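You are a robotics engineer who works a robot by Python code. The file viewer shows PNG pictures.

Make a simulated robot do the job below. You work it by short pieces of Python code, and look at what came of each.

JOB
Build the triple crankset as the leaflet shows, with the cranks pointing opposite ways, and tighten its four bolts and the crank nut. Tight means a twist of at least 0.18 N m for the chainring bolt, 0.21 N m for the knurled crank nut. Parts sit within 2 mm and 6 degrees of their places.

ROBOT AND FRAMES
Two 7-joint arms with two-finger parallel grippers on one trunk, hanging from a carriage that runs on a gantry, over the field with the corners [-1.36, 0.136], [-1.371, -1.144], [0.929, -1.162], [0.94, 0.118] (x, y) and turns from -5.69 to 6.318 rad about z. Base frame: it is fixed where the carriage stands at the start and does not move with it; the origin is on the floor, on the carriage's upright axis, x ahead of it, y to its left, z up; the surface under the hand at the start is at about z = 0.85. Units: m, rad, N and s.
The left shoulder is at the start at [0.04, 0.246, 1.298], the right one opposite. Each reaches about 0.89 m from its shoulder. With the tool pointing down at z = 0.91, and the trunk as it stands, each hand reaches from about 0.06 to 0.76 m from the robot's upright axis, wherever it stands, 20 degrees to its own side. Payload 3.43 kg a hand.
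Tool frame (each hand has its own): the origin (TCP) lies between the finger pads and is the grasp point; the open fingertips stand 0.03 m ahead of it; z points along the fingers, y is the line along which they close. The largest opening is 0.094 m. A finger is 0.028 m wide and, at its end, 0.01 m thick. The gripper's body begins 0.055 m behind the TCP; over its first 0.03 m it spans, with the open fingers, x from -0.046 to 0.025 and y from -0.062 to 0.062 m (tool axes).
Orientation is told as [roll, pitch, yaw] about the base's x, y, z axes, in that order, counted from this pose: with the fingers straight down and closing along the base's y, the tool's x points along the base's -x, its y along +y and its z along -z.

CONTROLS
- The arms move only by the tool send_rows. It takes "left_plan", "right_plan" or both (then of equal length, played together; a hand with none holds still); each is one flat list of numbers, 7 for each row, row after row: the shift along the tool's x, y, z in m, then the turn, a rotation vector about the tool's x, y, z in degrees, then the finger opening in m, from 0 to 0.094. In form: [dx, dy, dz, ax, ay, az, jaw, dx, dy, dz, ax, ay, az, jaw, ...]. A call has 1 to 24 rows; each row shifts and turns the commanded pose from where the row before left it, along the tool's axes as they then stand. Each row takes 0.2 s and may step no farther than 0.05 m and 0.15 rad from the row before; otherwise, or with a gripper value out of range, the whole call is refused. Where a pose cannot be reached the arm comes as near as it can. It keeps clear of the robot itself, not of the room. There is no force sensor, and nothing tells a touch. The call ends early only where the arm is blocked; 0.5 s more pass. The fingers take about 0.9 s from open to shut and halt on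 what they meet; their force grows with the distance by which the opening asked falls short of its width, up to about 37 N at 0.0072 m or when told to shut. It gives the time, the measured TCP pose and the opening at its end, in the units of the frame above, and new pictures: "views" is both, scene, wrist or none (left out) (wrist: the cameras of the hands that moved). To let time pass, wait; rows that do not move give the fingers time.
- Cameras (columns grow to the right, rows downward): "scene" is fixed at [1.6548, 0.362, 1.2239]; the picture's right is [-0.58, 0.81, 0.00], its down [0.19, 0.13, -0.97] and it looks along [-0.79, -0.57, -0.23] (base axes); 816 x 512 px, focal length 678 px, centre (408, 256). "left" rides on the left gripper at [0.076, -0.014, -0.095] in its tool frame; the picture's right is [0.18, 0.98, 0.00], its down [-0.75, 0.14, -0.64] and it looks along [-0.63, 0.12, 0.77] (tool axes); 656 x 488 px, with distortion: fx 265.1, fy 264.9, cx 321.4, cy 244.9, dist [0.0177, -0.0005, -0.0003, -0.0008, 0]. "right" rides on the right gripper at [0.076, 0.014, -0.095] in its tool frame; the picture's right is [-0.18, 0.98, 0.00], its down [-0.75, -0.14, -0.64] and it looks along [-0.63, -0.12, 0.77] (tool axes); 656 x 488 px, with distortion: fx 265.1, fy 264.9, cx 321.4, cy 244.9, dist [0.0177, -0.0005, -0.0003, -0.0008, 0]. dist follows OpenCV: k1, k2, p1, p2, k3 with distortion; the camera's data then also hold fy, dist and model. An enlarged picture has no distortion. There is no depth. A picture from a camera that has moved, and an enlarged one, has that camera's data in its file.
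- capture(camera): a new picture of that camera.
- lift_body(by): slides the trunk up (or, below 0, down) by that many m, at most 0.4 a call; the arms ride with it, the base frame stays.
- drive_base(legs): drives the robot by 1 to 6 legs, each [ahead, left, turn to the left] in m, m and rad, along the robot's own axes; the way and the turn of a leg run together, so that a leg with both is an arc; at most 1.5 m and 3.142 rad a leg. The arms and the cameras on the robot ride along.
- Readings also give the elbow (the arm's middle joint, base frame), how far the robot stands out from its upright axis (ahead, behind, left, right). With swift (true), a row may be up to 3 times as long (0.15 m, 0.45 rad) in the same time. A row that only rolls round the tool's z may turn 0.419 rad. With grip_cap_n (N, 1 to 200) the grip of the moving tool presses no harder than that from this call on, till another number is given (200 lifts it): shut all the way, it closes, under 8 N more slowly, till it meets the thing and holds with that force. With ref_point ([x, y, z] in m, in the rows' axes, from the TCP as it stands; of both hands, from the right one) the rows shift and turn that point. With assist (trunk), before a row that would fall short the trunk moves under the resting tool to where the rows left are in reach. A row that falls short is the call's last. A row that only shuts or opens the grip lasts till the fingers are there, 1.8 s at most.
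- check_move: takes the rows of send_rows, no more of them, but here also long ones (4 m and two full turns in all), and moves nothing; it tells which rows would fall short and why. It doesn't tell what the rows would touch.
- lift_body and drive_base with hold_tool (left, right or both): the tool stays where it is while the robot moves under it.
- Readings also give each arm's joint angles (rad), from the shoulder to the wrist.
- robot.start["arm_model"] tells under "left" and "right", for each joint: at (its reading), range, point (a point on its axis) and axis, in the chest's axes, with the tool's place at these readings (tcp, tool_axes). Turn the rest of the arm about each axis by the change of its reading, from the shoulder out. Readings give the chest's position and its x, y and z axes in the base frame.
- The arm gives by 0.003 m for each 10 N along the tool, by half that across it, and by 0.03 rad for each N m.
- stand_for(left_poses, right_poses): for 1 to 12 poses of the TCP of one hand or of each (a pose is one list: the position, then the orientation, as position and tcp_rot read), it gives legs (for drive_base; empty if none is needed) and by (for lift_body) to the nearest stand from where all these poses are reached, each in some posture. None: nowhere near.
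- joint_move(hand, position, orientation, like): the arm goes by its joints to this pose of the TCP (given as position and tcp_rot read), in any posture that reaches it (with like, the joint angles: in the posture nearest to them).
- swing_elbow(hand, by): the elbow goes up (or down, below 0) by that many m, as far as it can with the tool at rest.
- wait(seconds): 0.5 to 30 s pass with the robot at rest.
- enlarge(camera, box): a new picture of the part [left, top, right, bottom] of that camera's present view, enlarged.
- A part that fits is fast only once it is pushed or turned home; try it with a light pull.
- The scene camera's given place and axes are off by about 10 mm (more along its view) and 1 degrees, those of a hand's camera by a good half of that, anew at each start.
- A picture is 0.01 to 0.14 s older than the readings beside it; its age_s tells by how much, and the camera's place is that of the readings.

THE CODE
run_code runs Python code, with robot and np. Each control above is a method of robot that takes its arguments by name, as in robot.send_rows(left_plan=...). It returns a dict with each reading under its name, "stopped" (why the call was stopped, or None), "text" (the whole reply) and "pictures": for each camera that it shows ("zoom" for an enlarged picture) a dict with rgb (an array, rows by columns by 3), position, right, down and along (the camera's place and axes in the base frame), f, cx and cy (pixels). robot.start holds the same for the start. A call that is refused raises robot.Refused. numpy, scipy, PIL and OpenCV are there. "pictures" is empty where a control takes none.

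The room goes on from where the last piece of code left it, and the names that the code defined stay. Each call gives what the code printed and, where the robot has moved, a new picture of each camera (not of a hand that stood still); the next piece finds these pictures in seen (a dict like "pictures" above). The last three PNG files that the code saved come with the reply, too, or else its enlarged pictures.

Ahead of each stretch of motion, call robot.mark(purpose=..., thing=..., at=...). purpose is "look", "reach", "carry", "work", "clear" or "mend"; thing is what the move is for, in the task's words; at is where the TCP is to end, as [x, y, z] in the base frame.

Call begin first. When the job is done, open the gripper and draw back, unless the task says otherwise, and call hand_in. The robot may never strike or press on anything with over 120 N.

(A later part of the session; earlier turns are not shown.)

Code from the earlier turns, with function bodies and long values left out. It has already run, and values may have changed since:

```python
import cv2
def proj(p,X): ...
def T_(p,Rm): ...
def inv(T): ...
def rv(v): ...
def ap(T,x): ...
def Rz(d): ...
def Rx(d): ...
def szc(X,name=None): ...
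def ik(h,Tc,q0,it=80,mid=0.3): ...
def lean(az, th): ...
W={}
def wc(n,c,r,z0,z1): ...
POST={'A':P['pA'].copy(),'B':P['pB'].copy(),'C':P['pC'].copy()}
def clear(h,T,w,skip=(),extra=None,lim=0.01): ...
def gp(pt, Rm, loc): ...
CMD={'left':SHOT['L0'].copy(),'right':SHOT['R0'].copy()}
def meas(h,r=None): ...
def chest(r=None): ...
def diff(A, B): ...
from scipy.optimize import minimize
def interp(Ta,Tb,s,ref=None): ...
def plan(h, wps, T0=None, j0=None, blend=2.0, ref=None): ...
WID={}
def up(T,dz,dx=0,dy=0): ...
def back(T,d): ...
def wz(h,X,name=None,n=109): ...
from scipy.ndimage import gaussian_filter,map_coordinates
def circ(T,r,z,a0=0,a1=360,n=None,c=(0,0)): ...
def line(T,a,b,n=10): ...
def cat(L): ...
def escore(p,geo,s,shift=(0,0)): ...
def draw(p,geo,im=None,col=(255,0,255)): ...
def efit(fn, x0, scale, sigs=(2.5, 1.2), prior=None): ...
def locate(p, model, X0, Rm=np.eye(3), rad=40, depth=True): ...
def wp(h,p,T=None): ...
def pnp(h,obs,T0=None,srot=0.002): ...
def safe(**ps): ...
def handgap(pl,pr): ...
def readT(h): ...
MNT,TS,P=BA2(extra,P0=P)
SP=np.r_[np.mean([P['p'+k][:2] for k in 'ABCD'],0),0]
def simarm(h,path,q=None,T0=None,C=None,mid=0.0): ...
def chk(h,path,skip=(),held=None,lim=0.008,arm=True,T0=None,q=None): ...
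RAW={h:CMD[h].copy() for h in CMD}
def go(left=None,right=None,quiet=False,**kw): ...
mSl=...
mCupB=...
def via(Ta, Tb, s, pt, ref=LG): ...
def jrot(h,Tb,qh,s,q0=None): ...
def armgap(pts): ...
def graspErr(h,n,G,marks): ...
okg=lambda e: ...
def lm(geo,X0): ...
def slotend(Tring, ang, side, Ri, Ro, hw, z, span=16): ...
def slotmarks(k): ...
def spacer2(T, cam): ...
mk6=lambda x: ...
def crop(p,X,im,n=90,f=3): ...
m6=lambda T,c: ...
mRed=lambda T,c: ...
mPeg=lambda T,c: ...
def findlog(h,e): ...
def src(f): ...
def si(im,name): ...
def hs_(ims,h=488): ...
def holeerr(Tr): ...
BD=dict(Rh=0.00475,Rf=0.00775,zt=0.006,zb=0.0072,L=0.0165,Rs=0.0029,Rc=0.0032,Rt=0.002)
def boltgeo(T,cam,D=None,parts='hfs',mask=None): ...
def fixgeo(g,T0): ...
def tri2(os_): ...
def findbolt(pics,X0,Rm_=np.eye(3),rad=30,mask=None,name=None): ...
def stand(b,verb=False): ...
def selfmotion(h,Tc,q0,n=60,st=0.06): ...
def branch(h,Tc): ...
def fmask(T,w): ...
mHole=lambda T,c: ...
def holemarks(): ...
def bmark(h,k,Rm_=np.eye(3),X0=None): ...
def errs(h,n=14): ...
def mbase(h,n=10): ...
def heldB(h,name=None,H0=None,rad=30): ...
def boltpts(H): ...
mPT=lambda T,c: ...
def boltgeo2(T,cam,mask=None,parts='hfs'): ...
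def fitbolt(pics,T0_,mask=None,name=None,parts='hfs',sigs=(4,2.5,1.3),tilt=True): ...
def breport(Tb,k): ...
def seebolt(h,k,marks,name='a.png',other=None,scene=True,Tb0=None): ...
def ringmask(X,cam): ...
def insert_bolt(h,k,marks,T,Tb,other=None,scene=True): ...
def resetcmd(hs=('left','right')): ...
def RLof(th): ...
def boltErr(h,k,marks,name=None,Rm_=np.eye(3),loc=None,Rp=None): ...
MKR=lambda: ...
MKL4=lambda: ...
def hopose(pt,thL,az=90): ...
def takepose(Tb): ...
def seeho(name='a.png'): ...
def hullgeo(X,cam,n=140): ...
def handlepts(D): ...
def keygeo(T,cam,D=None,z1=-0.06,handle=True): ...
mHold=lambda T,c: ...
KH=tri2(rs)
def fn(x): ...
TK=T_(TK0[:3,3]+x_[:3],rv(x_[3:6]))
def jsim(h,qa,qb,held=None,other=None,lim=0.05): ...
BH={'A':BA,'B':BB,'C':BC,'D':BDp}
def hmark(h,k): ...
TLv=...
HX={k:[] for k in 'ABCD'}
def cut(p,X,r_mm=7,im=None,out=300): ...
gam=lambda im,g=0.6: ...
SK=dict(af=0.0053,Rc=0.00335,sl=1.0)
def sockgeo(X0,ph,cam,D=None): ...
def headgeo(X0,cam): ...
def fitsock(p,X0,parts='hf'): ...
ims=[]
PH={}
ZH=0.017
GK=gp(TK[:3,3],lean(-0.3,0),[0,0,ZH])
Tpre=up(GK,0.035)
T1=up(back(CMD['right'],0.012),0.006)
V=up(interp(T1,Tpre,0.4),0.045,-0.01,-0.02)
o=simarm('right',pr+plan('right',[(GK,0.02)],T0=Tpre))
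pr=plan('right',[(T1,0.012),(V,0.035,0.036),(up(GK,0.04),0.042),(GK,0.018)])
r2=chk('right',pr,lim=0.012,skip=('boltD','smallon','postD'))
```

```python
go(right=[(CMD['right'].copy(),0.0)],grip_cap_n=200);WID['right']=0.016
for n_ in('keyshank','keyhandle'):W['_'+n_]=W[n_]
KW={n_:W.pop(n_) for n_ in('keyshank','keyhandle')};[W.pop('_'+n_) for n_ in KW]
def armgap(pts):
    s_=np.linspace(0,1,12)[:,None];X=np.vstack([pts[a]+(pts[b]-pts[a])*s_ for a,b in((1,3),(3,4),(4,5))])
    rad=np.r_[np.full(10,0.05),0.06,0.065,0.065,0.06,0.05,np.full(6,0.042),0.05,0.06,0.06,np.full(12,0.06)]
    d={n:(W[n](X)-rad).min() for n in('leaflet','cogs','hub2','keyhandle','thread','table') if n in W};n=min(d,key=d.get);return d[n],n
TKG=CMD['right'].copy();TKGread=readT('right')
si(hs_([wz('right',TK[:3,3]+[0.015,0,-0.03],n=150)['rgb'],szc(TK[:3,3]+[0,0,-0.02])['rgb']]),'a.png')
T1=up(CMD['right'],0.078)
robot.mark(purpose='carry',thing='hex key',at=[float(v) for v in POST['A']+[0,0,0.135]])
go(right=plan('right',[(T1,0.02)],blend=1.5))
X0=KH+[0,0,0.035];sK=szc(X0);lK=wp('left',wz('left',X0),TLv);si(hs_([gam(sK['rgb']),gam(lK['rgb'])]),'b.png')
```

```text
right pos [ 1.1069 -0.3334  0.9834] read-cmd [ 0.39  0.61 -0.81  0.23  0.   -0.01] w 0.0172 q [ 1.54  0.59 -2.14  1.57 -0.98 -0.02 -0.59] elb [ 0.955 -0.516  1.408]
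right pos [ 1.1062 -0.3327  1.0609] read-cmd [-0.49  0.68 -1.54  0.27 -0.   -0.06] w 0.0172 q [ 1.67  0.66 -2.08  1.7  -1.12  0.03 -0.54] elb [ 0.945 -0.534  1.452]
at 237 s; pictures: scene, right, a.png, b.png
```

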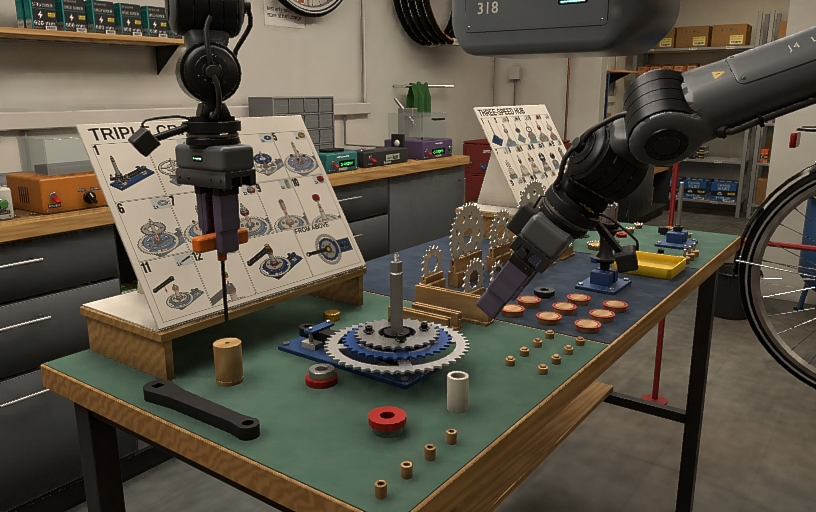

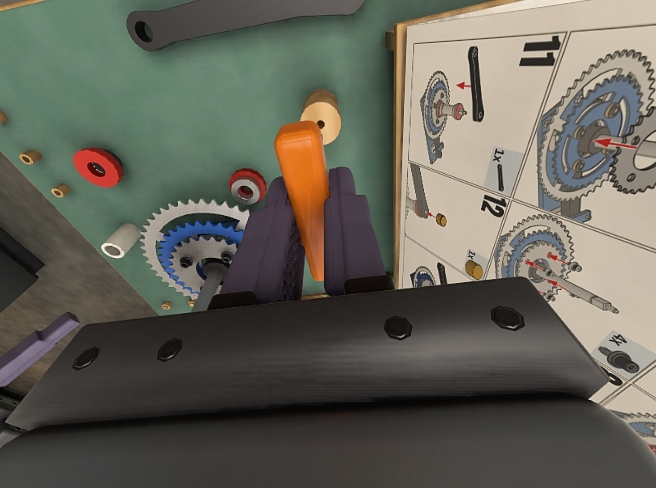

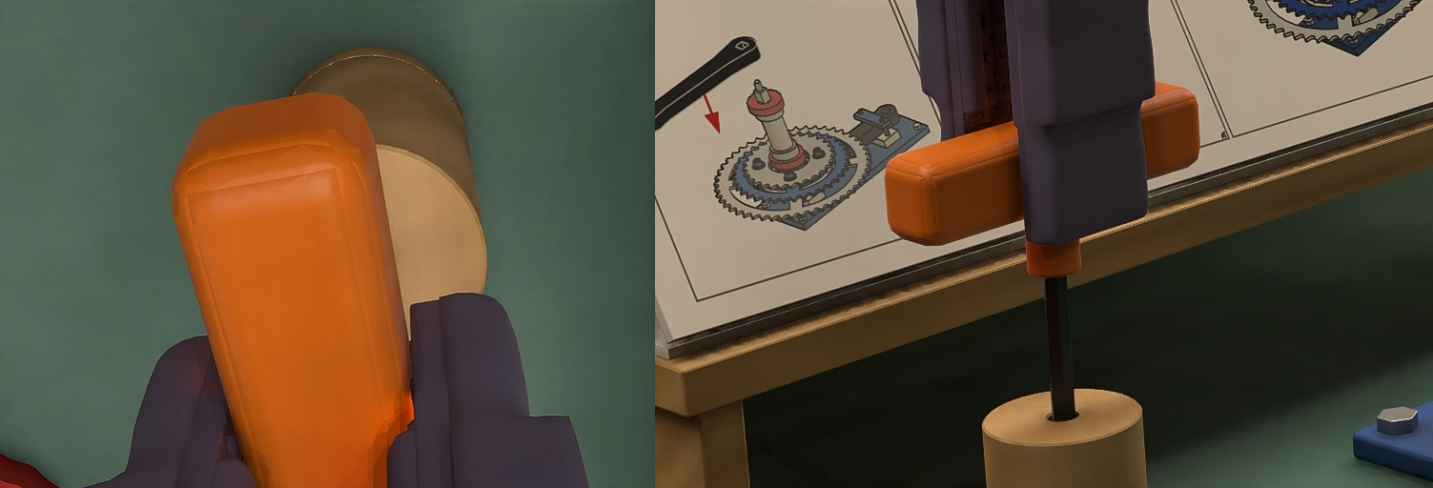

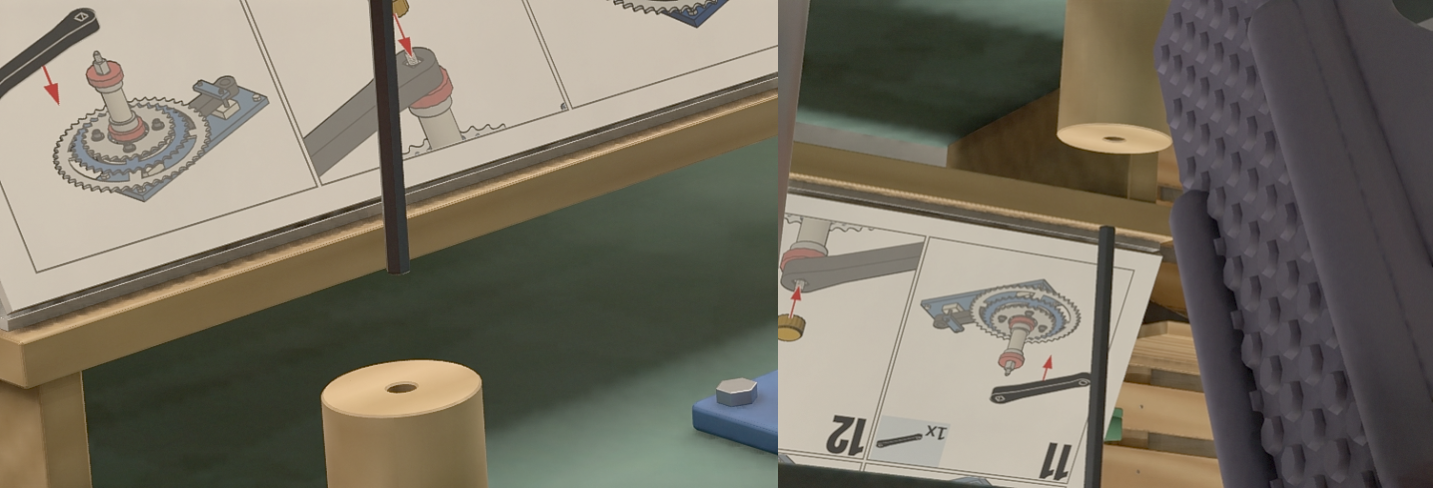

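```python
def shaftgeo(K,cam,z0=0.002,z1=0.07,n=40,tip=True,ph=0):
    c=ap(inv(K),cam);az=np.arctan2(c[1],c[0]);cs=np.radians(ph+60*np.arange(6));V=0.00289*np.stack([np.cos(cs),np.sin(cs),0*cs],1);sd=np.sin(cs-az);Ls=[]
    for i in(sd.argmin(),sd.argmax()):Ls.append(line(K,V[i]+[0,0,z0],V[i]+[0,0,z1],n))
    if tip:
        for i in range(6):
            if np.cos(cs[i]+np.pi/6-az)>0.3:Ls.append(line(K,V[i],V[(i+1)%6],8))
    return cat(Ls)
def fitshaft(pics,K0,z1=0.07,z0=0.002,tip=True,tilt=True,sigs=(4,2,1.1),wt=1.0):
    mk=lambda x:T_(K0[:3,3]+x[:3],rv([x[3],x[4],0] if tilt else [0,0,0])@K0[:3,:3]);n_=5 if tilt else 3
    ms=[fixgeo(shaftgeo(K0,p['position'],z0,z1,tip=tip),K0) for p in pics]
    x,sc_=efit(lambda x:[(p,m_(mk(x))) for p,m_ in zip(pics,ms)],np.zeros(n_),[2e-4,2e-4,2e-4,0.003,0.003][:n_],sigs=sigs);return mk(x),sc_/len(pics)
T=readT('right');LK=ZH+0.1119
HK=T_([0,0,LK],Rx(180))
K0=T@HK;X0=K0[:3,3]+[0,0,0.03];sK=szc(X0);lK=wp('left',wz('left',X0),TLv)
K1,sc_=fitshaft([sK,lK],K0,sigs=(7,4,2,1.1));print(diff(K0,K1),sc_,(inv(T)@K1).round(4))
ims=[]
for p in(sK,lK):
    for X in(K1[:3,3],K1[:3,3]+[0,0,0.05]):
        o,M=cut(p,X,8,out=400);o=gam(o,0.45)
        for u,v in proj(p,shaftgeo(K1,p['position'])[0])@M[:,:2].T+M[:,2]:cv2.circle(o,(int(u),int(v)),1,(255,0,255),-1)
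        ims.append(o)
si(np.hstack(ims),'a.png')
```

```text
[-0.23  0.13  2.54 -0.35  0.01  0.  ] 0.9204978258142728 [[ 1.      0.      0.0002 -0.0002]
 [ 0.     -1.     -0.0061 -0.0001]
 [ 0.0002  0.0061 -1.      0.1264]
 [ 0.      0.      0.      1.    ]]
at 237 s; pictures: a.png
```

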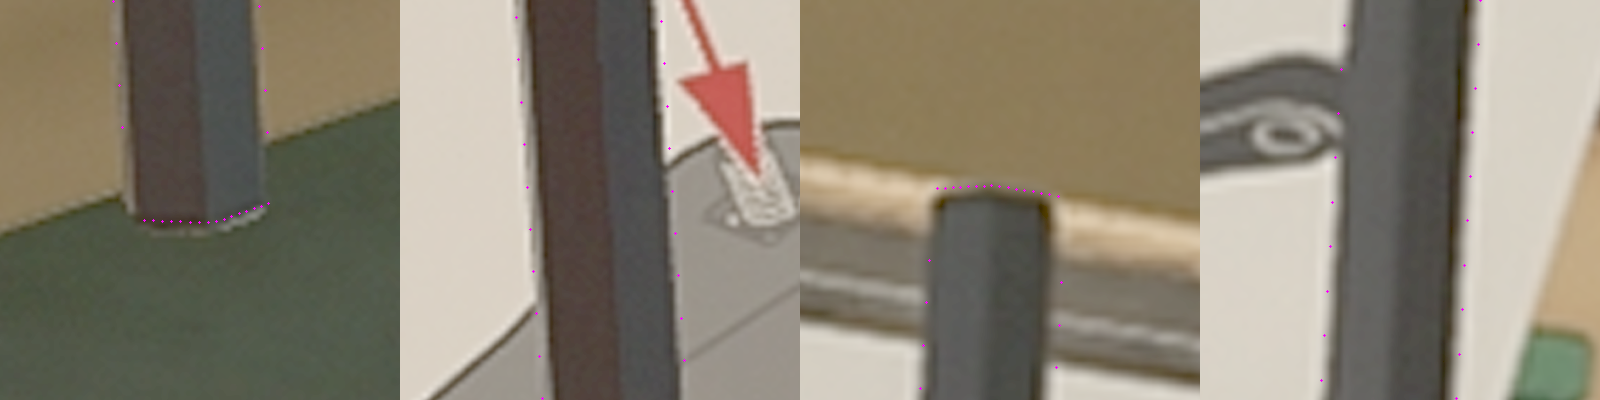

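```python
TIPK=np.array([-0.0002,-0.0001,0.1266]);HK=T_(TIPK,Rx(180))
def keyR(k,az,tilt=4.5):
    u=POST[k][:2]-SP[:2];u/=np.linalg.norm(u);return rv(np.radians(tilt)*np.array([-u[1],u[0],0]))@lean(az,0)
def keypose(k,tip,az,tilt=4.5):return gp(tip,keyR(k,az,tilt),TIPK)
HPTS=np.array([[x_,y_,z_] for x_ in(-0.0394,0.0394) for y_ in np.linspace(-0.0088,0.0088,7) for z_ in(0.0261,0.0241,0.022,0.018)]+[[x_,y_,0.0261] for x_ in np.linspace(-0.0394,0.0394,21) for y_ in(-0.0088,0,0.0088)])
def sweep(k,az0,az1,z0,z1,tilt=4.5,step=22.5,xy=None):
    n=int(np.ceil(abs(az1-az0)/step));c=BH[k][:2] if xy is None else xy
    return [(keypose(k,np.r_[c,z0+(z1-z0)*(i+1)/n],az0+(az1-az0)*(i+1)/n,tilt),0.0) for i in range(n)]
print(W['thread'](np.array([[SP[0],SP[1],1.03],[SP[0]+0.01,SP[1],1.015]])))
for k in 'ABCD':
    z=BH[k][2]-0.006;az0=PH[k]+120+(60 if PH[k]<0 else 0);pth=sweep(k,150,-160,z,z,step=10);T0_=keypose(k,np.r_[BH[k][:2],z],150)
    q,e_,m=ik('right',inv(chest())@T0_,[1.55,0.35,-2.1,1.9,-1.0,-0.1,-2.5],mid=0.0)
    print(k,q.round(2));chk('right',pth,held=HPTS,T0=T0_,q=q,lim=0.012);print('  left gap %.3f'%handgap([(TLv,0.072)],pth))
TpK=keypose('A',BH['A']+[0,0,0.004],PH['A']+120)
Tm=gp(0.45*K1[:3,3]+0.55*(BH['A']+[0,0,0.004])+[0,0,0.008],keyR('A',75,2),TIPK)
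pr=plan('right',[(Tm,0.03),(TpK,0.025)],ref=TIPK);KP=np.vstack([HPTS,[[0,0,z_] for z_ in np.linspace(0.03,0.1266,12)]])
print(chk('right',pr,held=KP,lim=0.015),len(pr))
```

```text
[0.0097 0.006 ]
A [ 1.65  0.43 -2.12  1.99 -1.01 -0.08 -2.69]
right 31 rows; near: [(1.7, 0, 'held', 'thread'), (8.6, 0, 'held', 'spindle')] | arm gap 0.092 leaflet, ik err 0.0000, margin 0.03 [ 1.25  0.54 -1.61  1.94 -1.43 -0.27  2.6 ]
  left gap 0.121
B [ 1.63  0.15 -2.07  1.83 -1.14 -0.   -2.54]
right 31 rows; near: [(1.9, 27, 'held', 'thread'), (8.6, 11, 'held', 'spindle')] | arm gap 0.157 leaflet, ik err 0.0000, margin 0.00 [ 1.35  0.24 -1.73  1.77 -1.47 -0.2   2.76]
  left gap 0.053
C [ 1.61  0.1  -2.07  2.07 -1.19 -0.23 -2.26]
right 31 rows; near: [(1.5, 18, 'held', 'thread'), (8.6, 2, 'held', 'spindle')] | arm gap 0.157 thread, ik err 0.0219, margin 0.00 [ 1.35  0.2  -1.81  2.03 -1.47 -0.36  3.  ]
  left gap 0.040
D [ 1.63  0.4  -2.14  2.24 -1.04 -0.35 -2.46]
right 31 rows; near: [(1.3, 9, 'held', 'thread'), (8.5, 8, 'held', 'spindle')] | arm gap 0.101 leaflet, ik err 0.0000, margin 0.08 [ 1.29  0.53 -1.77  2.21 -1.39 -0.45  2.88]
  left gap 0.110
right 20 rows; near: [(3.0, 19, 'held', 'boltA'), (7.1, 19, 'held', 'thread'), (14.4, 19, 'held', 'smallon')] | arm gap 0.154 leaflet, ik err 0.0000, margin 0.29 [ 1.8   0.35 -2.27  2.02 -0.86 -0.01 -2.5 ]
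(3.0, np.float64(0.15439122370736694), np.float64(2.75478169811929e-08)) 20
at 237 s; pictures: none, as the robot has not moved
```

```python
TpK=keypose('A',BH['A']+[0,0,0.0055],PH['A']+120)
pr=plan('right',[(Tm,0.03),(up(TpK,0.003),0.025),(TpK,0.01)],ref=TIPK)
print(mbase('right'))
pr=plan('right',[(Tm,0.03),(up(TpK,0.003),0.025),(TpK,0.01)],ref=TIPK)
robot.mark(purpose='carry',thing='hex key',at=[float(v) for v in TpK[:3,3]])
if safe(right=pr):go(right=pr)
def seekey(k,name='a.png',tip=True,z1=0.045,K0=None,quiet=False,z0=0.002):
    T=readT('right');K0=(T_(0.5*(T[:3,3]+CMD['right'][:3,3]),meas('right')[:3,:3])@HK) if K0 is None else K0
    X0=BH[k]+[0,0,0.018];pics=([szc(X0)] if k!='D' else [])+[wp('left',wz('left',X0),TLv)]
    K1,sc_=fitshaft(pics,K0,z1=z1,z0=z0,tip=tip,sigs=(7,4,2,1.1))
    ims=[]
    for p in pics:
        o,M=cut(p,BH[k]+[0,0,0.002],12,out=480);o=gam(o,0.55)
        for g,col in((shaftgeo(K1,p['position'],z0,z1,tip=tip),(255,0,255)),(circ(T_(BH[k],np.eye(3)),0.00335,0,n=24),(0,255,255))):
            for u,v in proj(p,g[0])@M[:,:2].T+M[:,2]:cv2.circle(o,(int(u),int(v)),1,col,-1)
        ims.append(o)
    si(np.hstack(ims),name)
    print('tip - socket',((K1[:3,3]-BH[k])*1000).round(2),'tilt',np.degrees(K1[:2,2]).round(2),'score %.2f'%sc_,'| tip - cmd',((K1[:3,3]-ap(CMD['right'],TIPK))*1000).round(2),'tip - read',((K1[:3,3]-ap(T,TIPK))*1000).round(2))
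    return K1,pics
K1,pics=seekey('A')
```

```text
[ 2.3382  0.4353 -0.4879]
right pos [ 0.9834 -0.201   1.0537] read-cmd [-2.52  0.95  1.55  0.28  0.09 -0.13] w 0.0172 q [ 1.74  0.39 -2.21  2.02 -0.92 -0.04 -2.52] elb [ 0.982 -0.454  1.477]
tip - socket [-1.19  1.08  6.8 ] tilt [ 3.37 -3.55] score 0.84 | tip - cmd [-1.19  1.08  1.3 ] tip - read [ 1.51 -0.5  -0.29]
at 241 s; pictures: scene, right, a.png
```

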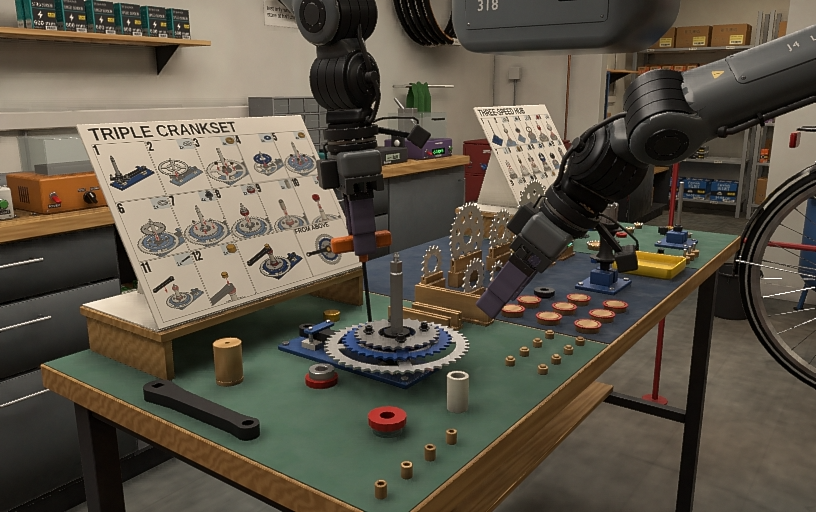

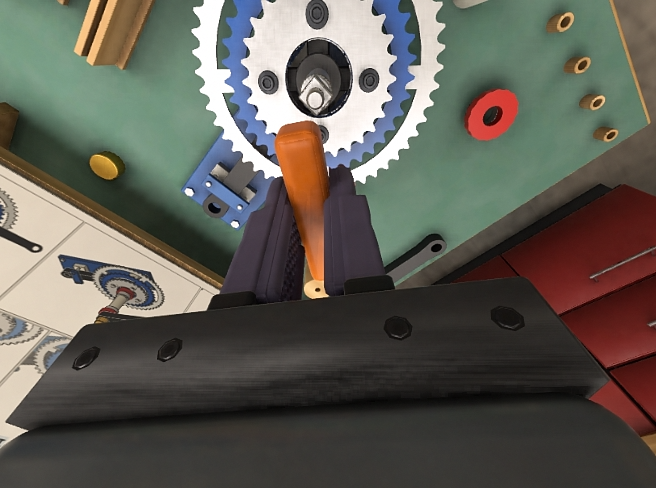

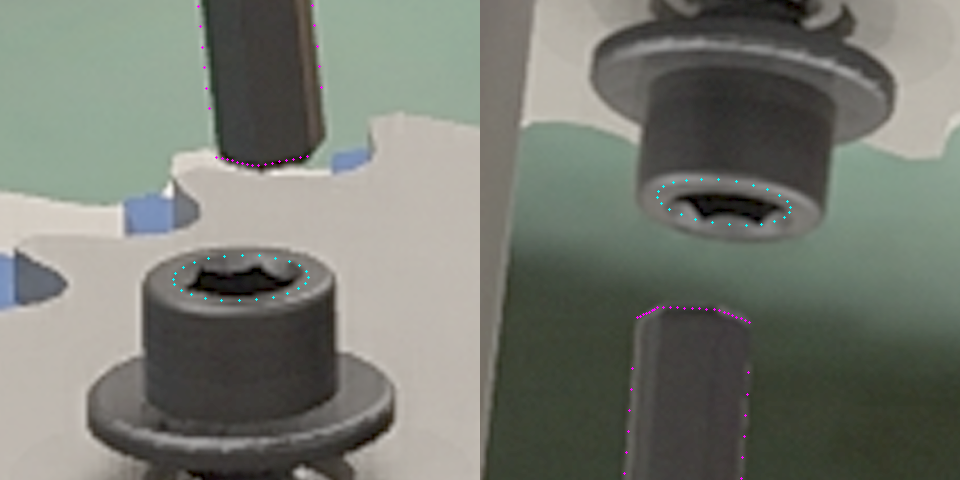

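```python
KE=[]   # tip error against the raw command, call by call
def logtip(K1,free=True):
    e_=K1[:3,3]-ap(RAW['right'],TIPK);KE.append((e_,free,ap(RAW['right'],TIPK).copy(),np.degrees(np.arctan2(RAW['right'][1,0],RAW['right'][0,0]))));return e_
def setoff(off):CMD['right']=T_(RAW['right'][:3,3]+off,CMD['right'][:3,:3]);CMD['right'][:3,3]+=ap(RAW['right'],TIPK)+off-ap(CMD['right'],TIPK)
e0=logtip(K1);off0=ap(CMD['right'],TIPK)-ap(RAW['right'],TIPK);print(e0*1000,off0*1000)
setoff(0.6*e0+0.4*off0)
AZK=PH['A']+120
Tp=keypose('A',BH['A']+[0,0,-0.001],AZK)
go(right=plan('right',[(up(Tp,0.003),0.003),(Tp,0.0015)],blend=1),quiet=True)
K1,pics=seekey('A',tip=False,z0=0.004);print(logtip(K1)*1000)
```

```text
[1.151  1.5189 0.8162] [ 2.3382  0.4353 -0.4879]
tip - socket [ 0.09  0.37 -4.15] tilt [ 3.62 -3.42] score 0.85 | tip - cmd [ 0.09  0.37 -3.15] tip - read [ 1.24  0.01 -3.07]
[ 1.7109  1.4545 -2.8583]
at 242 s; pictures: scene, right, a.png
```

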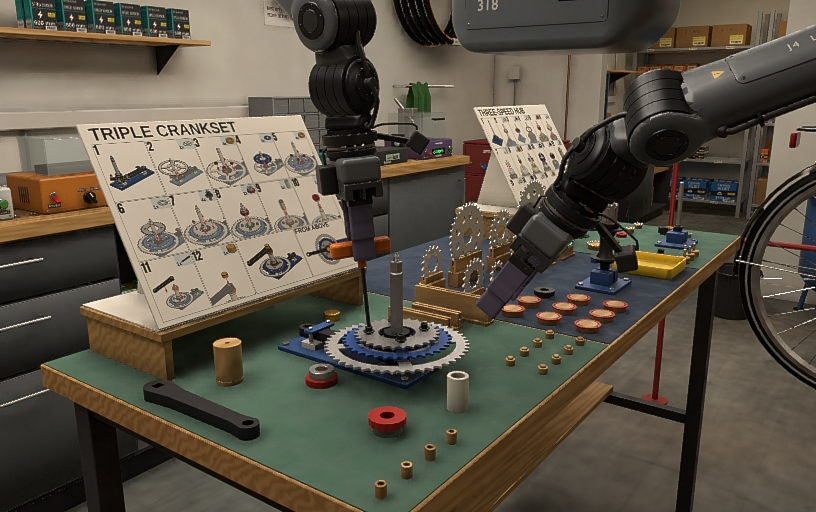

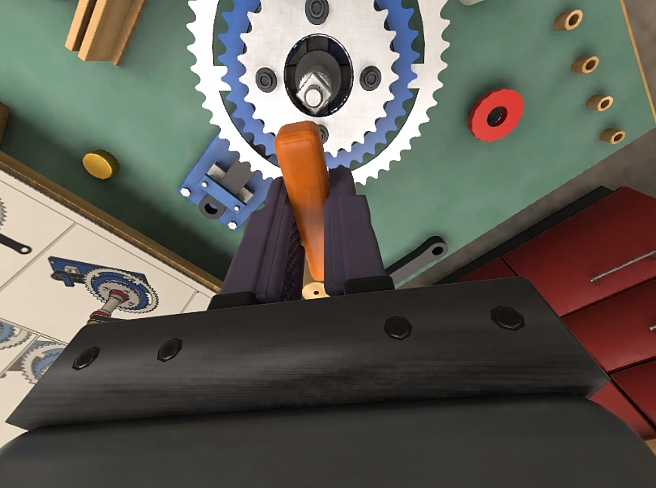

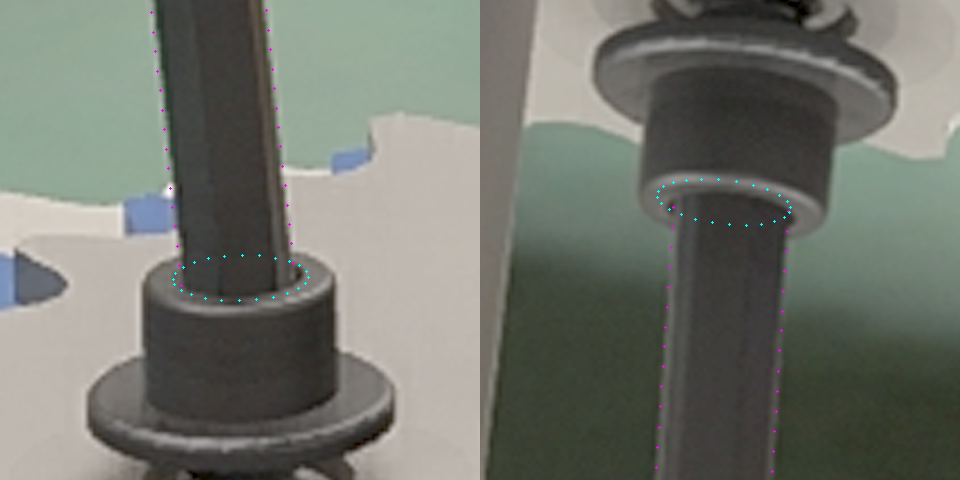

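```python
ZC=0.0842
def collargeo(K,cam):
    c=ap(inv(K),cam);az=np.degrees(np.arctan2(c[1],c[0]));Ls=[circ(K,0.0056,ZC,az-80,az+80,n=24)]
    for s_ in(-90,90):
        d=np.array([np.cos(np.radians(az+s_)),np.sin(np.radians(az+s_)),0]);Ls.append(line(K,d*0.0056+[0,0,ZC+0.001],d*0.0056+[0,0,ZC+0.006],6))
    return cat(Ls)
def spmask(X,cam):
    ok=np.ones(len(X),bool);d=cam-X;t=np.clip(((SP[:2]-X[:,:2])*d[:,:2]).sum(1)/(d[:,:2]**2).sum(1),0,1);Y=X+d*t[:,None];r=np.linalg.norm(Y[:,:2]-SP[:2],axis=1)
    return ~((t>0)&(((r<0.0095)&(Y[:,2]<1.01))|((r<0.005)&(Y[:,2]<1.021))))
def sub(g,k):return g[0][k],g[1][k]
def seekey(k,name='a.png',tip=False,K0=None,ztop=None):
    T=readT('right');K0=(T_(0.5*(T[:3,3]+CMD['right'][:3,3])+[0.0005,0,0],meas('right')[:3,:3])@HK) if K0 is None else K0
    X0=BH[k]+[0,0,0.038];pics=[szc(X0),wp('left',wz('left',X0),TLv)];z0=max(0.002,BH[k][2]-K0[2,3]+0.003)
    def geos(K):
        o=[]
        for p in pics:
            for g in(shaftgeo(K,p['position'],z0,0.08,tip=tip),collargeo(K,p['position'])):
                g=sub(g,spmask(g[0],p['position']))
                if len(g[0])>10:o.append((p,fixgeo(g,K)))
        return o
    K1=K0
    for sg in((7,4,2),(1.2,)):
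        gs=geos(K1);Kb=K1.copy();mk=lambda x:T_(Kb[:3,3]+x[:3],rv([x[3],x[4],0])@Kb[:3,:3])
        x,sc_=efit(lambda x:[(p,m_(mk(x))) for p,m_ in gs],np.zeros(5),[2e-4,2e-4,2e-4,0.003,0.003],sigs=sg,prior=lambda x:0.003*(x[3]**2+x[4]**2)/0.005**2);K1=mk(x)
    # the bolt
    bp_=[p for p in pics if spmask(BH[k][None],p['position'])[0]];gb=[]
    for p in bp_:
        c=p['position']-BH[k];az=np.degrees(np.arctan2(c[1],c[0]));Tb=T_(BH[k],np.eye(3));g=boltgeo(Tb,p['position'],parts='f');Ls=[g]
        for s_ in(-90,90):
            d=BD['Rh']*np.array([np.cos(np.radians(az+s_)),np.sin(np.radians(az+s_)),0]);Ls.append(line(Tb,d+[0,0,-0.0004],d+[0,0,-0.004],8));Ls.append(circ(Tb,BD['Rh']-0.00015,-0.0001,az+s_*1.3-22,az+s_*1.3+22,n=6))
        gb.append((p,fixgeo(cat(Ls),Tb)))
    x,sb=efit(lambda x:[(p,m_(T_(BH[k]+x,np.eye(3)))) for p,m_ in gb],np.zeros(3),[1.5e-4]*3,sigs=(4,2,1.2),prior=lambda x:(0.002 if len(gb)>1 else 0.02)*(((BH[k]+x-POST[k])[:2]-[0.00025,0.00018])**2).sum()/0.0003**2)
    Xb=BH[k]+x;ims=[]
    for p in pics:
        for X,r_mm in((Xb+[0,0,0.0],12),(ap(K1,[0,0,ZC+0.008]),22)):
            o,M=cut(p,X,r_mm,out=400);o=gam(o,0.6)
            for g,col in [(m_(K1),(255,0,255)) for p2,m_ in gs if p2 is p]+[(m_(T_(Xb,np.eye(3))),(0,255,255)) for p2,m_ in gb if p2 is p]:
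                for u,v in proj(p,g[0])@M[:,:2].T+M[:,2]:cv2.circle(o,(int(u),int(v)),1,col,-1)
            ims.append(o)
    si(np.hstack(ims),name)
    print(k,'head - post',((Xb-POST[k])*1000).round(2),'(%.2f)'%(sb/len(gb)),'| tip - head',((K1[:3,3]-Xb)*1000).round(2),'tilt',np.degrees(K1[:2,2]).round(2),'(%.2f)'%(sc_/len(gs)),'| tip - cmd',((K1[:3,3]-ap(CMD['right'],TIPK))*1000).round(2),'tip - read',((K1[:3,3]-ap(T,TIPK))*1000).round(2))
    return K1,Xb
KE.pop();K1,Xb=seekey('A');print(logtip(K1)*1000)
```

```text
A head - post [ 0.57  0.2  11.85] (0.87) | tip - head [ 0.06  0.1  -0.63] tilt [ 3.37 -3.46] (0.86) | tip - cmd [0.38 0.12 0.62] tip - read [ 1.53 -0.24  0.7 ]
[2.0022 1.2095 0.9159]
at 242 s; pictures: a.png
```

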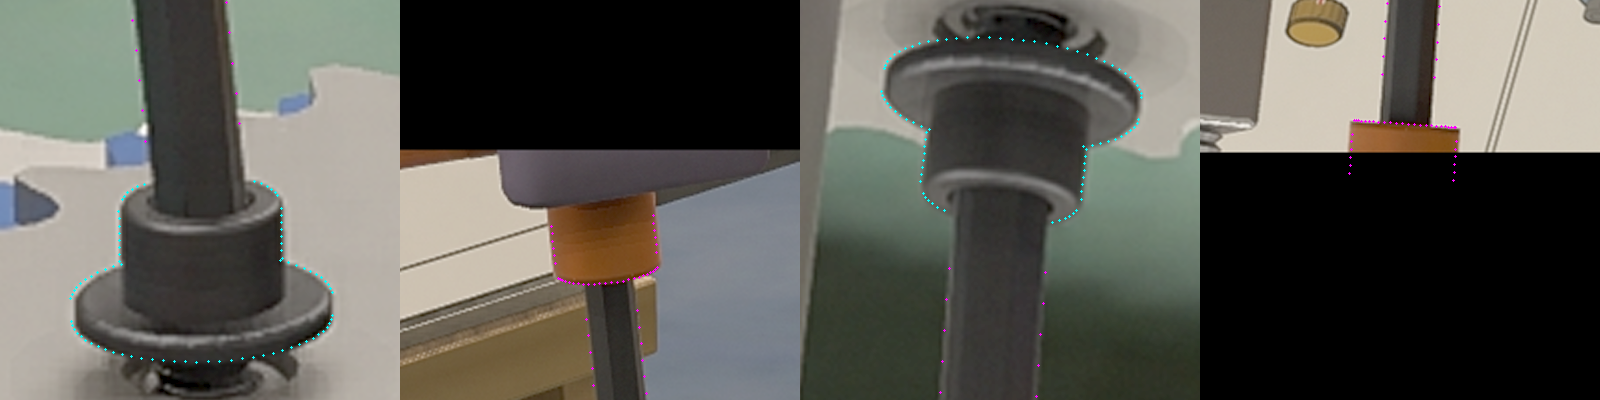

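```python
def roll(T,deg,step=23.5):
    n=int(np.ceil(abs(deg)/step));return [(T@T_([0,0,0],Rz(deg*(i+1)/n)),0.0) for i in range(n)]
def along(T,d):return T@T_([0,0,d],np.eye(3))
setoff(np.mean([e[0] for e in KE],0)+[0.0001,-0.0001,-0.0001])
T1=keypose('A',BH['A']+[0.0001,0,-0.0042],AZK)
robot.mark(purpose='work',thing='chainring bolt',at=[float(v) for v in T1[:3,3]])
pr=plan('right',[(T1,0.0016)],blend=1)+roll(T1,120)
go(right=pr);AZK-=120
K1,Xb=seekey('A');print(logtip(K1,False)*1000)
```

```text
right pos [ 0.9869 -0.2018  1.0427] read-cmd [ 0.51 -0.47  0.88  0.5   0.04 -0.09] w 0.0172 q [ 1.55  0.48 -1.98  1.98 -1.13 -0.12 -0.52] elb [ 0.972 -0.482  1.418]
A head - post [ 0.29  0.2  10.86] (0.75) | tip - head [ 0.18  0.02 -2.41] tilt [ 3.04 -3.38] (0.80) | tip - cmd [ 0.45 -0.17  1.01] tip - read [ 0.02 -0.83  0.05]
[2.1248 1.0906 1.778 ]
at 245 s; pictures: scene, right, a.png
```

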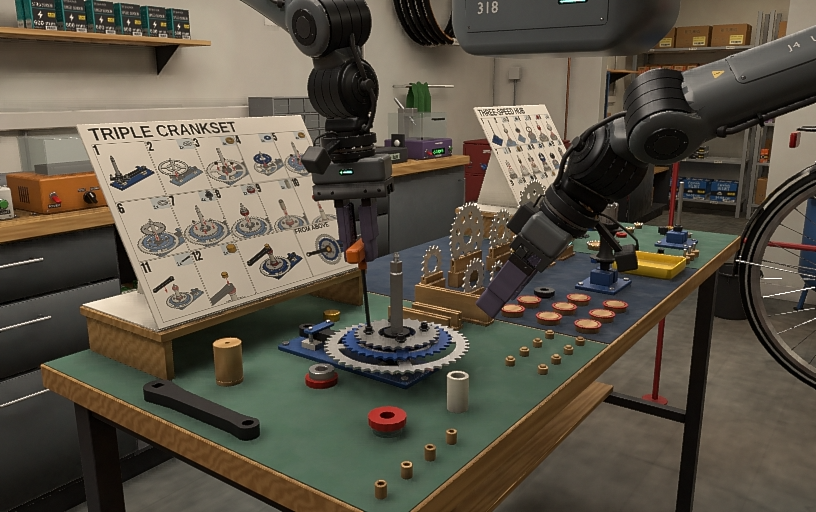

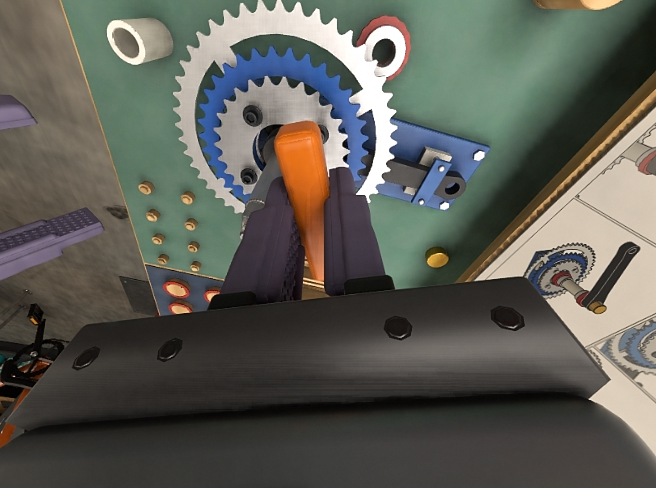

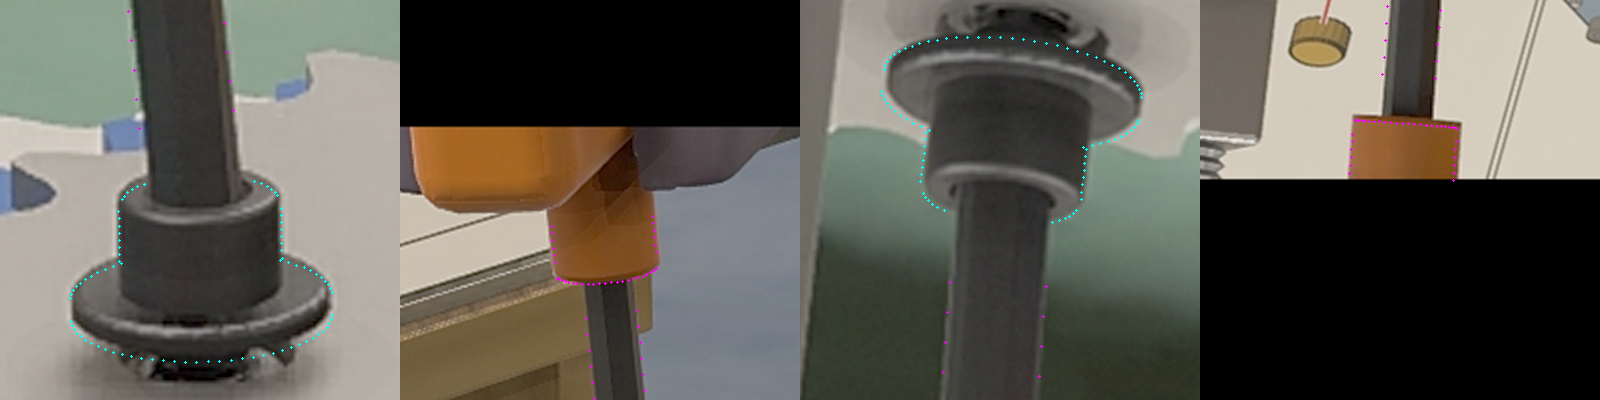

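```python
BH0={k:BH[k].copy() for k in BH}
REF={k:{'left':wp('left',wz('left',BH0[k]),TLv),'scene':szc(BH0[k])} for k in 'BCD'};REF['A']={'left':HX['A'][1],'scene':HX['A'][2]}
def boltdz(k,pics=None,name=None):
    pics=pics or {'scene':szc(BH0[k]),'left':wp('left',wz('left',BH0[k]),TLv)};out={};ims=[]
    for n in(('scene','left') if k!='D' else ('left',)):
        X=BH0[k]+[0,0,-0.004];a_,M=cut(REF[k][n],X,12,out=360);b_,M2=cut(pics[n],X,12,out=360);p=REF[k][n]
        to=lambda Y:proj(p,Y)@M[:,:2].T+M[:,2];Tb=T_(BH0[k],np.eye(3))
        mask=np.zeros((360,360),np.uint8)
        for pts in(np.vstack([circ(Tb,BD['Rf']+0.0002,z_)[0] for z_ in(-BD['zt'],-BD['zb'])]),np.vstack([circ(Tb,BD['Rh']+0.0001,z_)[0] for z_ in(0,-BD['zt'])])):cv2.fillConvexPoly(mask,cv2.convexHull(to(pts).astype(np.int32)),1)
        cv2.fillConvexPoly(mask,cv2.convexHull(to(np.vstack([circ(Tb,0.0038,z_)[0] for z_ in(0,0.02)])).astype(np.int32)),0)
        f=lambda im:cv2.GaussianBlur(np.log(im.astype(np.float32).mean(2)+8),(0,0),1.5);A_=f(a_);B_=f(b_)
        hp=lambda I:I-cv2.GaussianBlur(I,(0,0),8);A_=hp(A_);B_=hp(B_);yy,xx=np.nonzero(mask);yy=yy[::2];xx=xx[::2];va=A_[yy,xx]-A_[yy,xx].mean();va/=np.linalg.norm(va)
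        ez=(to(X+[0,0,0.001])-to(X))[0];ex=np.array([-ez[1],ez[0]])/np.linalg.norm(ez)*15
        def ncc(x):
            sh=ez*x[0]+ex*x[1];vb=map_coordinates(B_,[yy+sh[1],xx+sh[0]],order=1,mode='nearest');vb=vb-vb.mean();return float(va@vb/np.linalg.norm(vb))
        x0=max(((z_,x_) for z_ in np.arange(-3.6,0.7,0.1) for x_ in(-0.3,0,0.3)),key=ncc);r_=minimize(lambda x:-ncc(x),x0,method='Nelder-Mead',options=dict(initial_simplex=np.array(x0)+np.array([[0,0],[0.1,0],[0,0.1]]),xatol=0.005));out[n]=(round(r_.x[0],2),round(r_.x[1],2),round(-r_.fun,2));ims+=[gam(a_),gam(b_)]
    if name:si(np.hstack(ims),name)
    print(k,'bolt sank (dz, side, ncc)',{n:tuple(float(v) for v in o) for n,o in out.items()});return out
boltdz('A',name='a.png')
```

```text
A bolt sank (dz, side, ncc) {'scene': (-0.33, 0.01, 0.9), 'left': (-1.12, -0.08, 0.91)}
at 245 s; pictures: a.png
```

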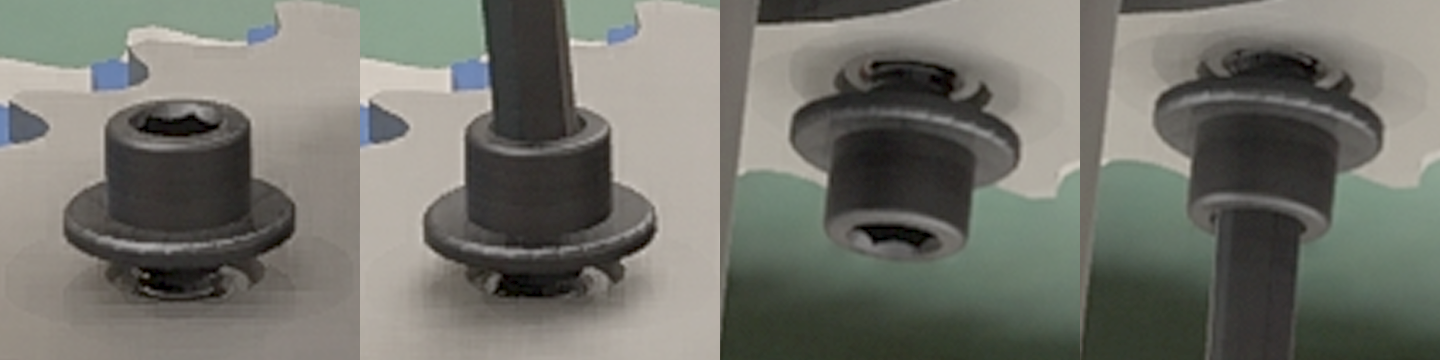

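```python
def relocL(k=None):
    global TLv
    items=[('sleeve',P['sleeve'],mSl),('cupB',P['cupB'],mCupB)]+[hmarkL(j) for j in 'ABCD' if j!=k]
    obs=[];T0_=TLv
    for n,X0,m in items:
        p=wz('left',X0);q_=wp('left',p,T0_);uv,X,sc_=locate(q_,m,X0,rad=14,depth=False)
        if sc_>0.5:obs.append((p,np.array(X0),uv))
    Tt,e_=pnp('left',obs,T0_)
    while e_.max()>0.35 and len(obs)>3:obs.pop(int(e_.argmax()));Tt,e_=pnp('left',obs,T0_)
    TLv=Tt;return e_
def hmarkL(k):
    X0=BH[k];g=boltgeo(T_(X0,np.eye(3)),(TLv@MNT['left'])[:3,3],parts='hf');return ('b'+k,X0,fixgeo(g,T_(X0,np.eye(3))))
Told=TLv.copy();print(relocL('A').round(2),diff(Told,TLv))
BH['A']=BH0['A']-[0,0,0.00033]
K1,Xb=seekey('A');KE.pop();print(logtip(K1,False)*1000)
T1=CMD['right'].copy();pr=roll(T1,180);T2=pr[-1][0];pr+=plan('right',[(along(T2,-0.0065),0.004)],T0=T2,blend=1)
print(chk('right',pr,held=HPTS,lim=0.005),safe(right=pr))
```

```text
[0.19 0.02 0.2  0.09 0.13] [-0.28 -0.14  0.72  0.03 -0.04  0.02]
A head - post [ 0.22  0.02 11.17] (0.89) | tip - head [ 0.05  0.05 -2.61] tilt [ 3.06 -3.38] (0.89) | tip - cmd [ 0.25 -0.31  1.13] tip - read [-0.18 -0.96  0.18]
[1.9233 0.9539 1.8983]
right 11 rows; near: [(1.5, 2, 'held', 'thread')] | arm gap 0.110 leaflet, ik err 0.0000, margin 0.08 [ 1.32  0.53 -1.68  1.96 -1.38 -0.23  2.56]
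(1.5, np.float64(0.11029806082290414), np.float64(8.893336558929014e-09)) True
at 245 s; pictures: scene, a.png
```

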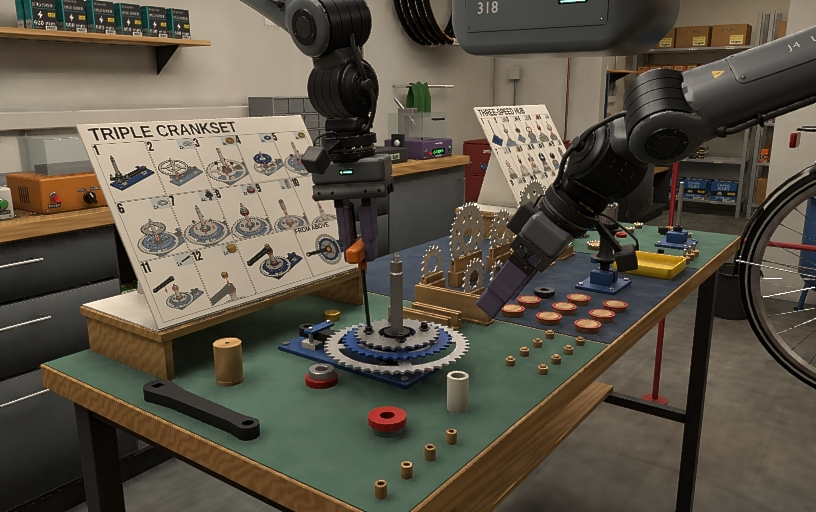

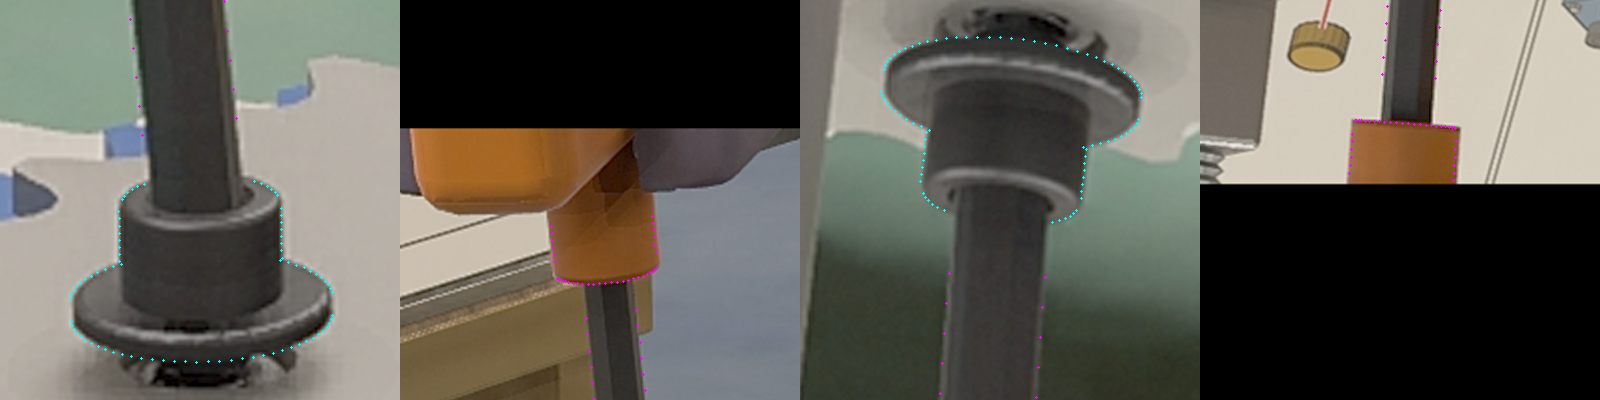

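```python
T1=along(CMD['right'],0.0005);pr=[(T1,0.0)]+roll(T1,180);T2=pr[-1][0];pr+=plan('right',[(along(T2,-0.0065),0.004)],T0=T2,blend=1)
go(right=pr);AZK-=180
def boltz(k,name=None):
    relocL(k);o=boltdz(k,name=name);dz=o['scene'][0] if 'scene' in o else o['left'][0];BH[k]=BH0[k]+[0,0,dz/1000];return dz
dz=boltz('A');K1,Xb=seekey('A',tip=True);print(logtip(K1)*1000)
p=wp('left',wz('left',BH['A']),TLv);print('socket phase',fitsock(p,BH['A'],'f')[1:],fitsock(szc(BH['A']),BH['A'],'f')[1:],'key phase',AZK%60)
```

```text
right pos [ 0.9857 -0.203   1.0468] read-cmd [-0.49 -1.1  -1.75  0.33  0.04 -0.  ] w 0.0172 q [ 1.46  0.52 -1.86  1.98 -1.24 -0.16  2.59] elb [ 0.966 -0.49   1.395]
A bolt sank (dz, side, ncc) {'scene': (-0.81, 0.01, 0.88), 'left': (-0.92, 0.06, 0.9)}
A head - post [ 0.25  0.13 10.78] (0.89) | tip - head [-0.01  0.59  0.88] tilt [ 3.32 -3.75] (0.81) | tip - cmd [-0.56  0.69 -1.73] tip - read [ 0.02  1.06 -0.03]
[ 1.1153  1.9523 -0.9641]
socket phase (np.float64(37.67562161803028), np.float64(0.13121000501565527)) (np.float64(36.29733882961821), np.float64(0.1749487276792437)) key phase 23.62528224579063
at 248 s; pictures: scene, right, a.png
```

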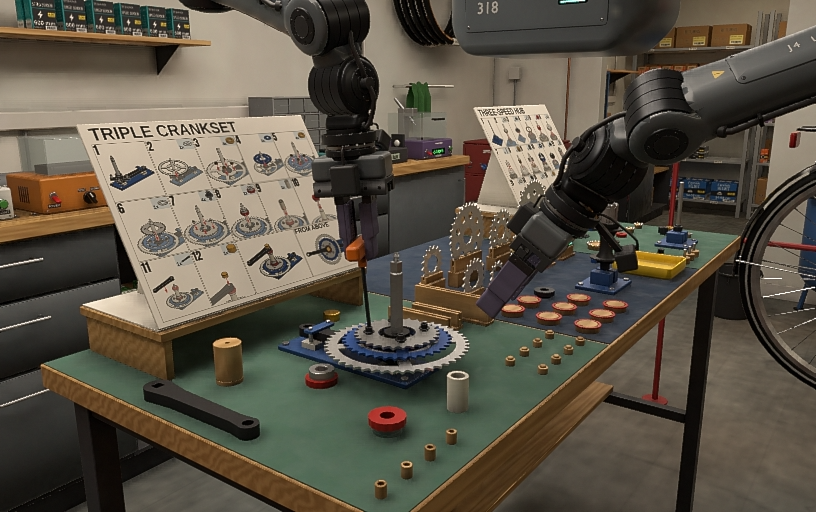

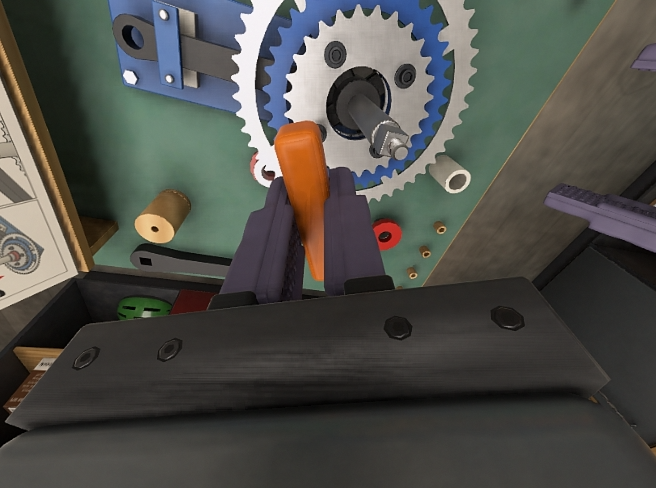

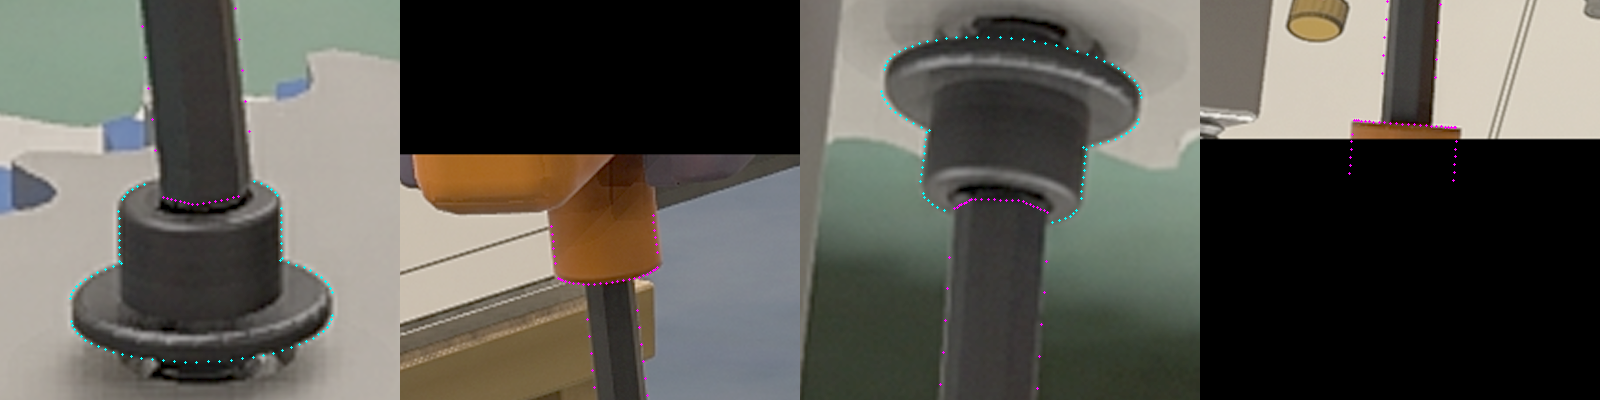

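```python
def meanoff(n=6):
    E=np.array([e[0] for e in KE[-n:]]);w=np.array([(1.0 if e[1] else 0.5)*1.2**i for i,e in enumerate(KE[-n:])]);return np.average(E,0,w)
def rewind(k,deg,lift=0.001,depth=0.001):
    global AZK
    setoff(meanoff());T1=along(CMD['right'],-lift);pr=([(T1,0.0)] if lift else [])+roll(T1,-deg);AZK+=deg
    Tp=keypose(k,BH[k]+[0,0,-depth],AZK);pr+=plan('right',[(Tp,0.002)],T0=pr[-1][0],blend=1);go(right=pr)
    relocL(k);K1,Xb=seekey(k);print(logtip(K1)*1000);return K1,Xb
K1,Xb=rewind('A',306)
```

```text
right pos [ 0.9851 -0.2023  1.0441] read-cmd [-0.4  -0.9  -0.51  0.36 -0.11 -0.1 ] w 0.0172 q [ 1.77  0.37 -2.26  2.02 -0.87 -0.03 -2.62] elb [ 0.982 -0.443  1.482]
A head - post [ 0.24  0.1  10.77] (0.89) | tip - head [ 0.03 -0.21 -1.2 ] tilt [ 3.16 -3.41] (0.85) | tip - cmd [ 0.02 -0.29 -0.22] tip - read [ 0.17 -0.2   0.25]
[1.4964 1.2232 0.1263]
at 252 s; pictures: scene, right, a.png
```

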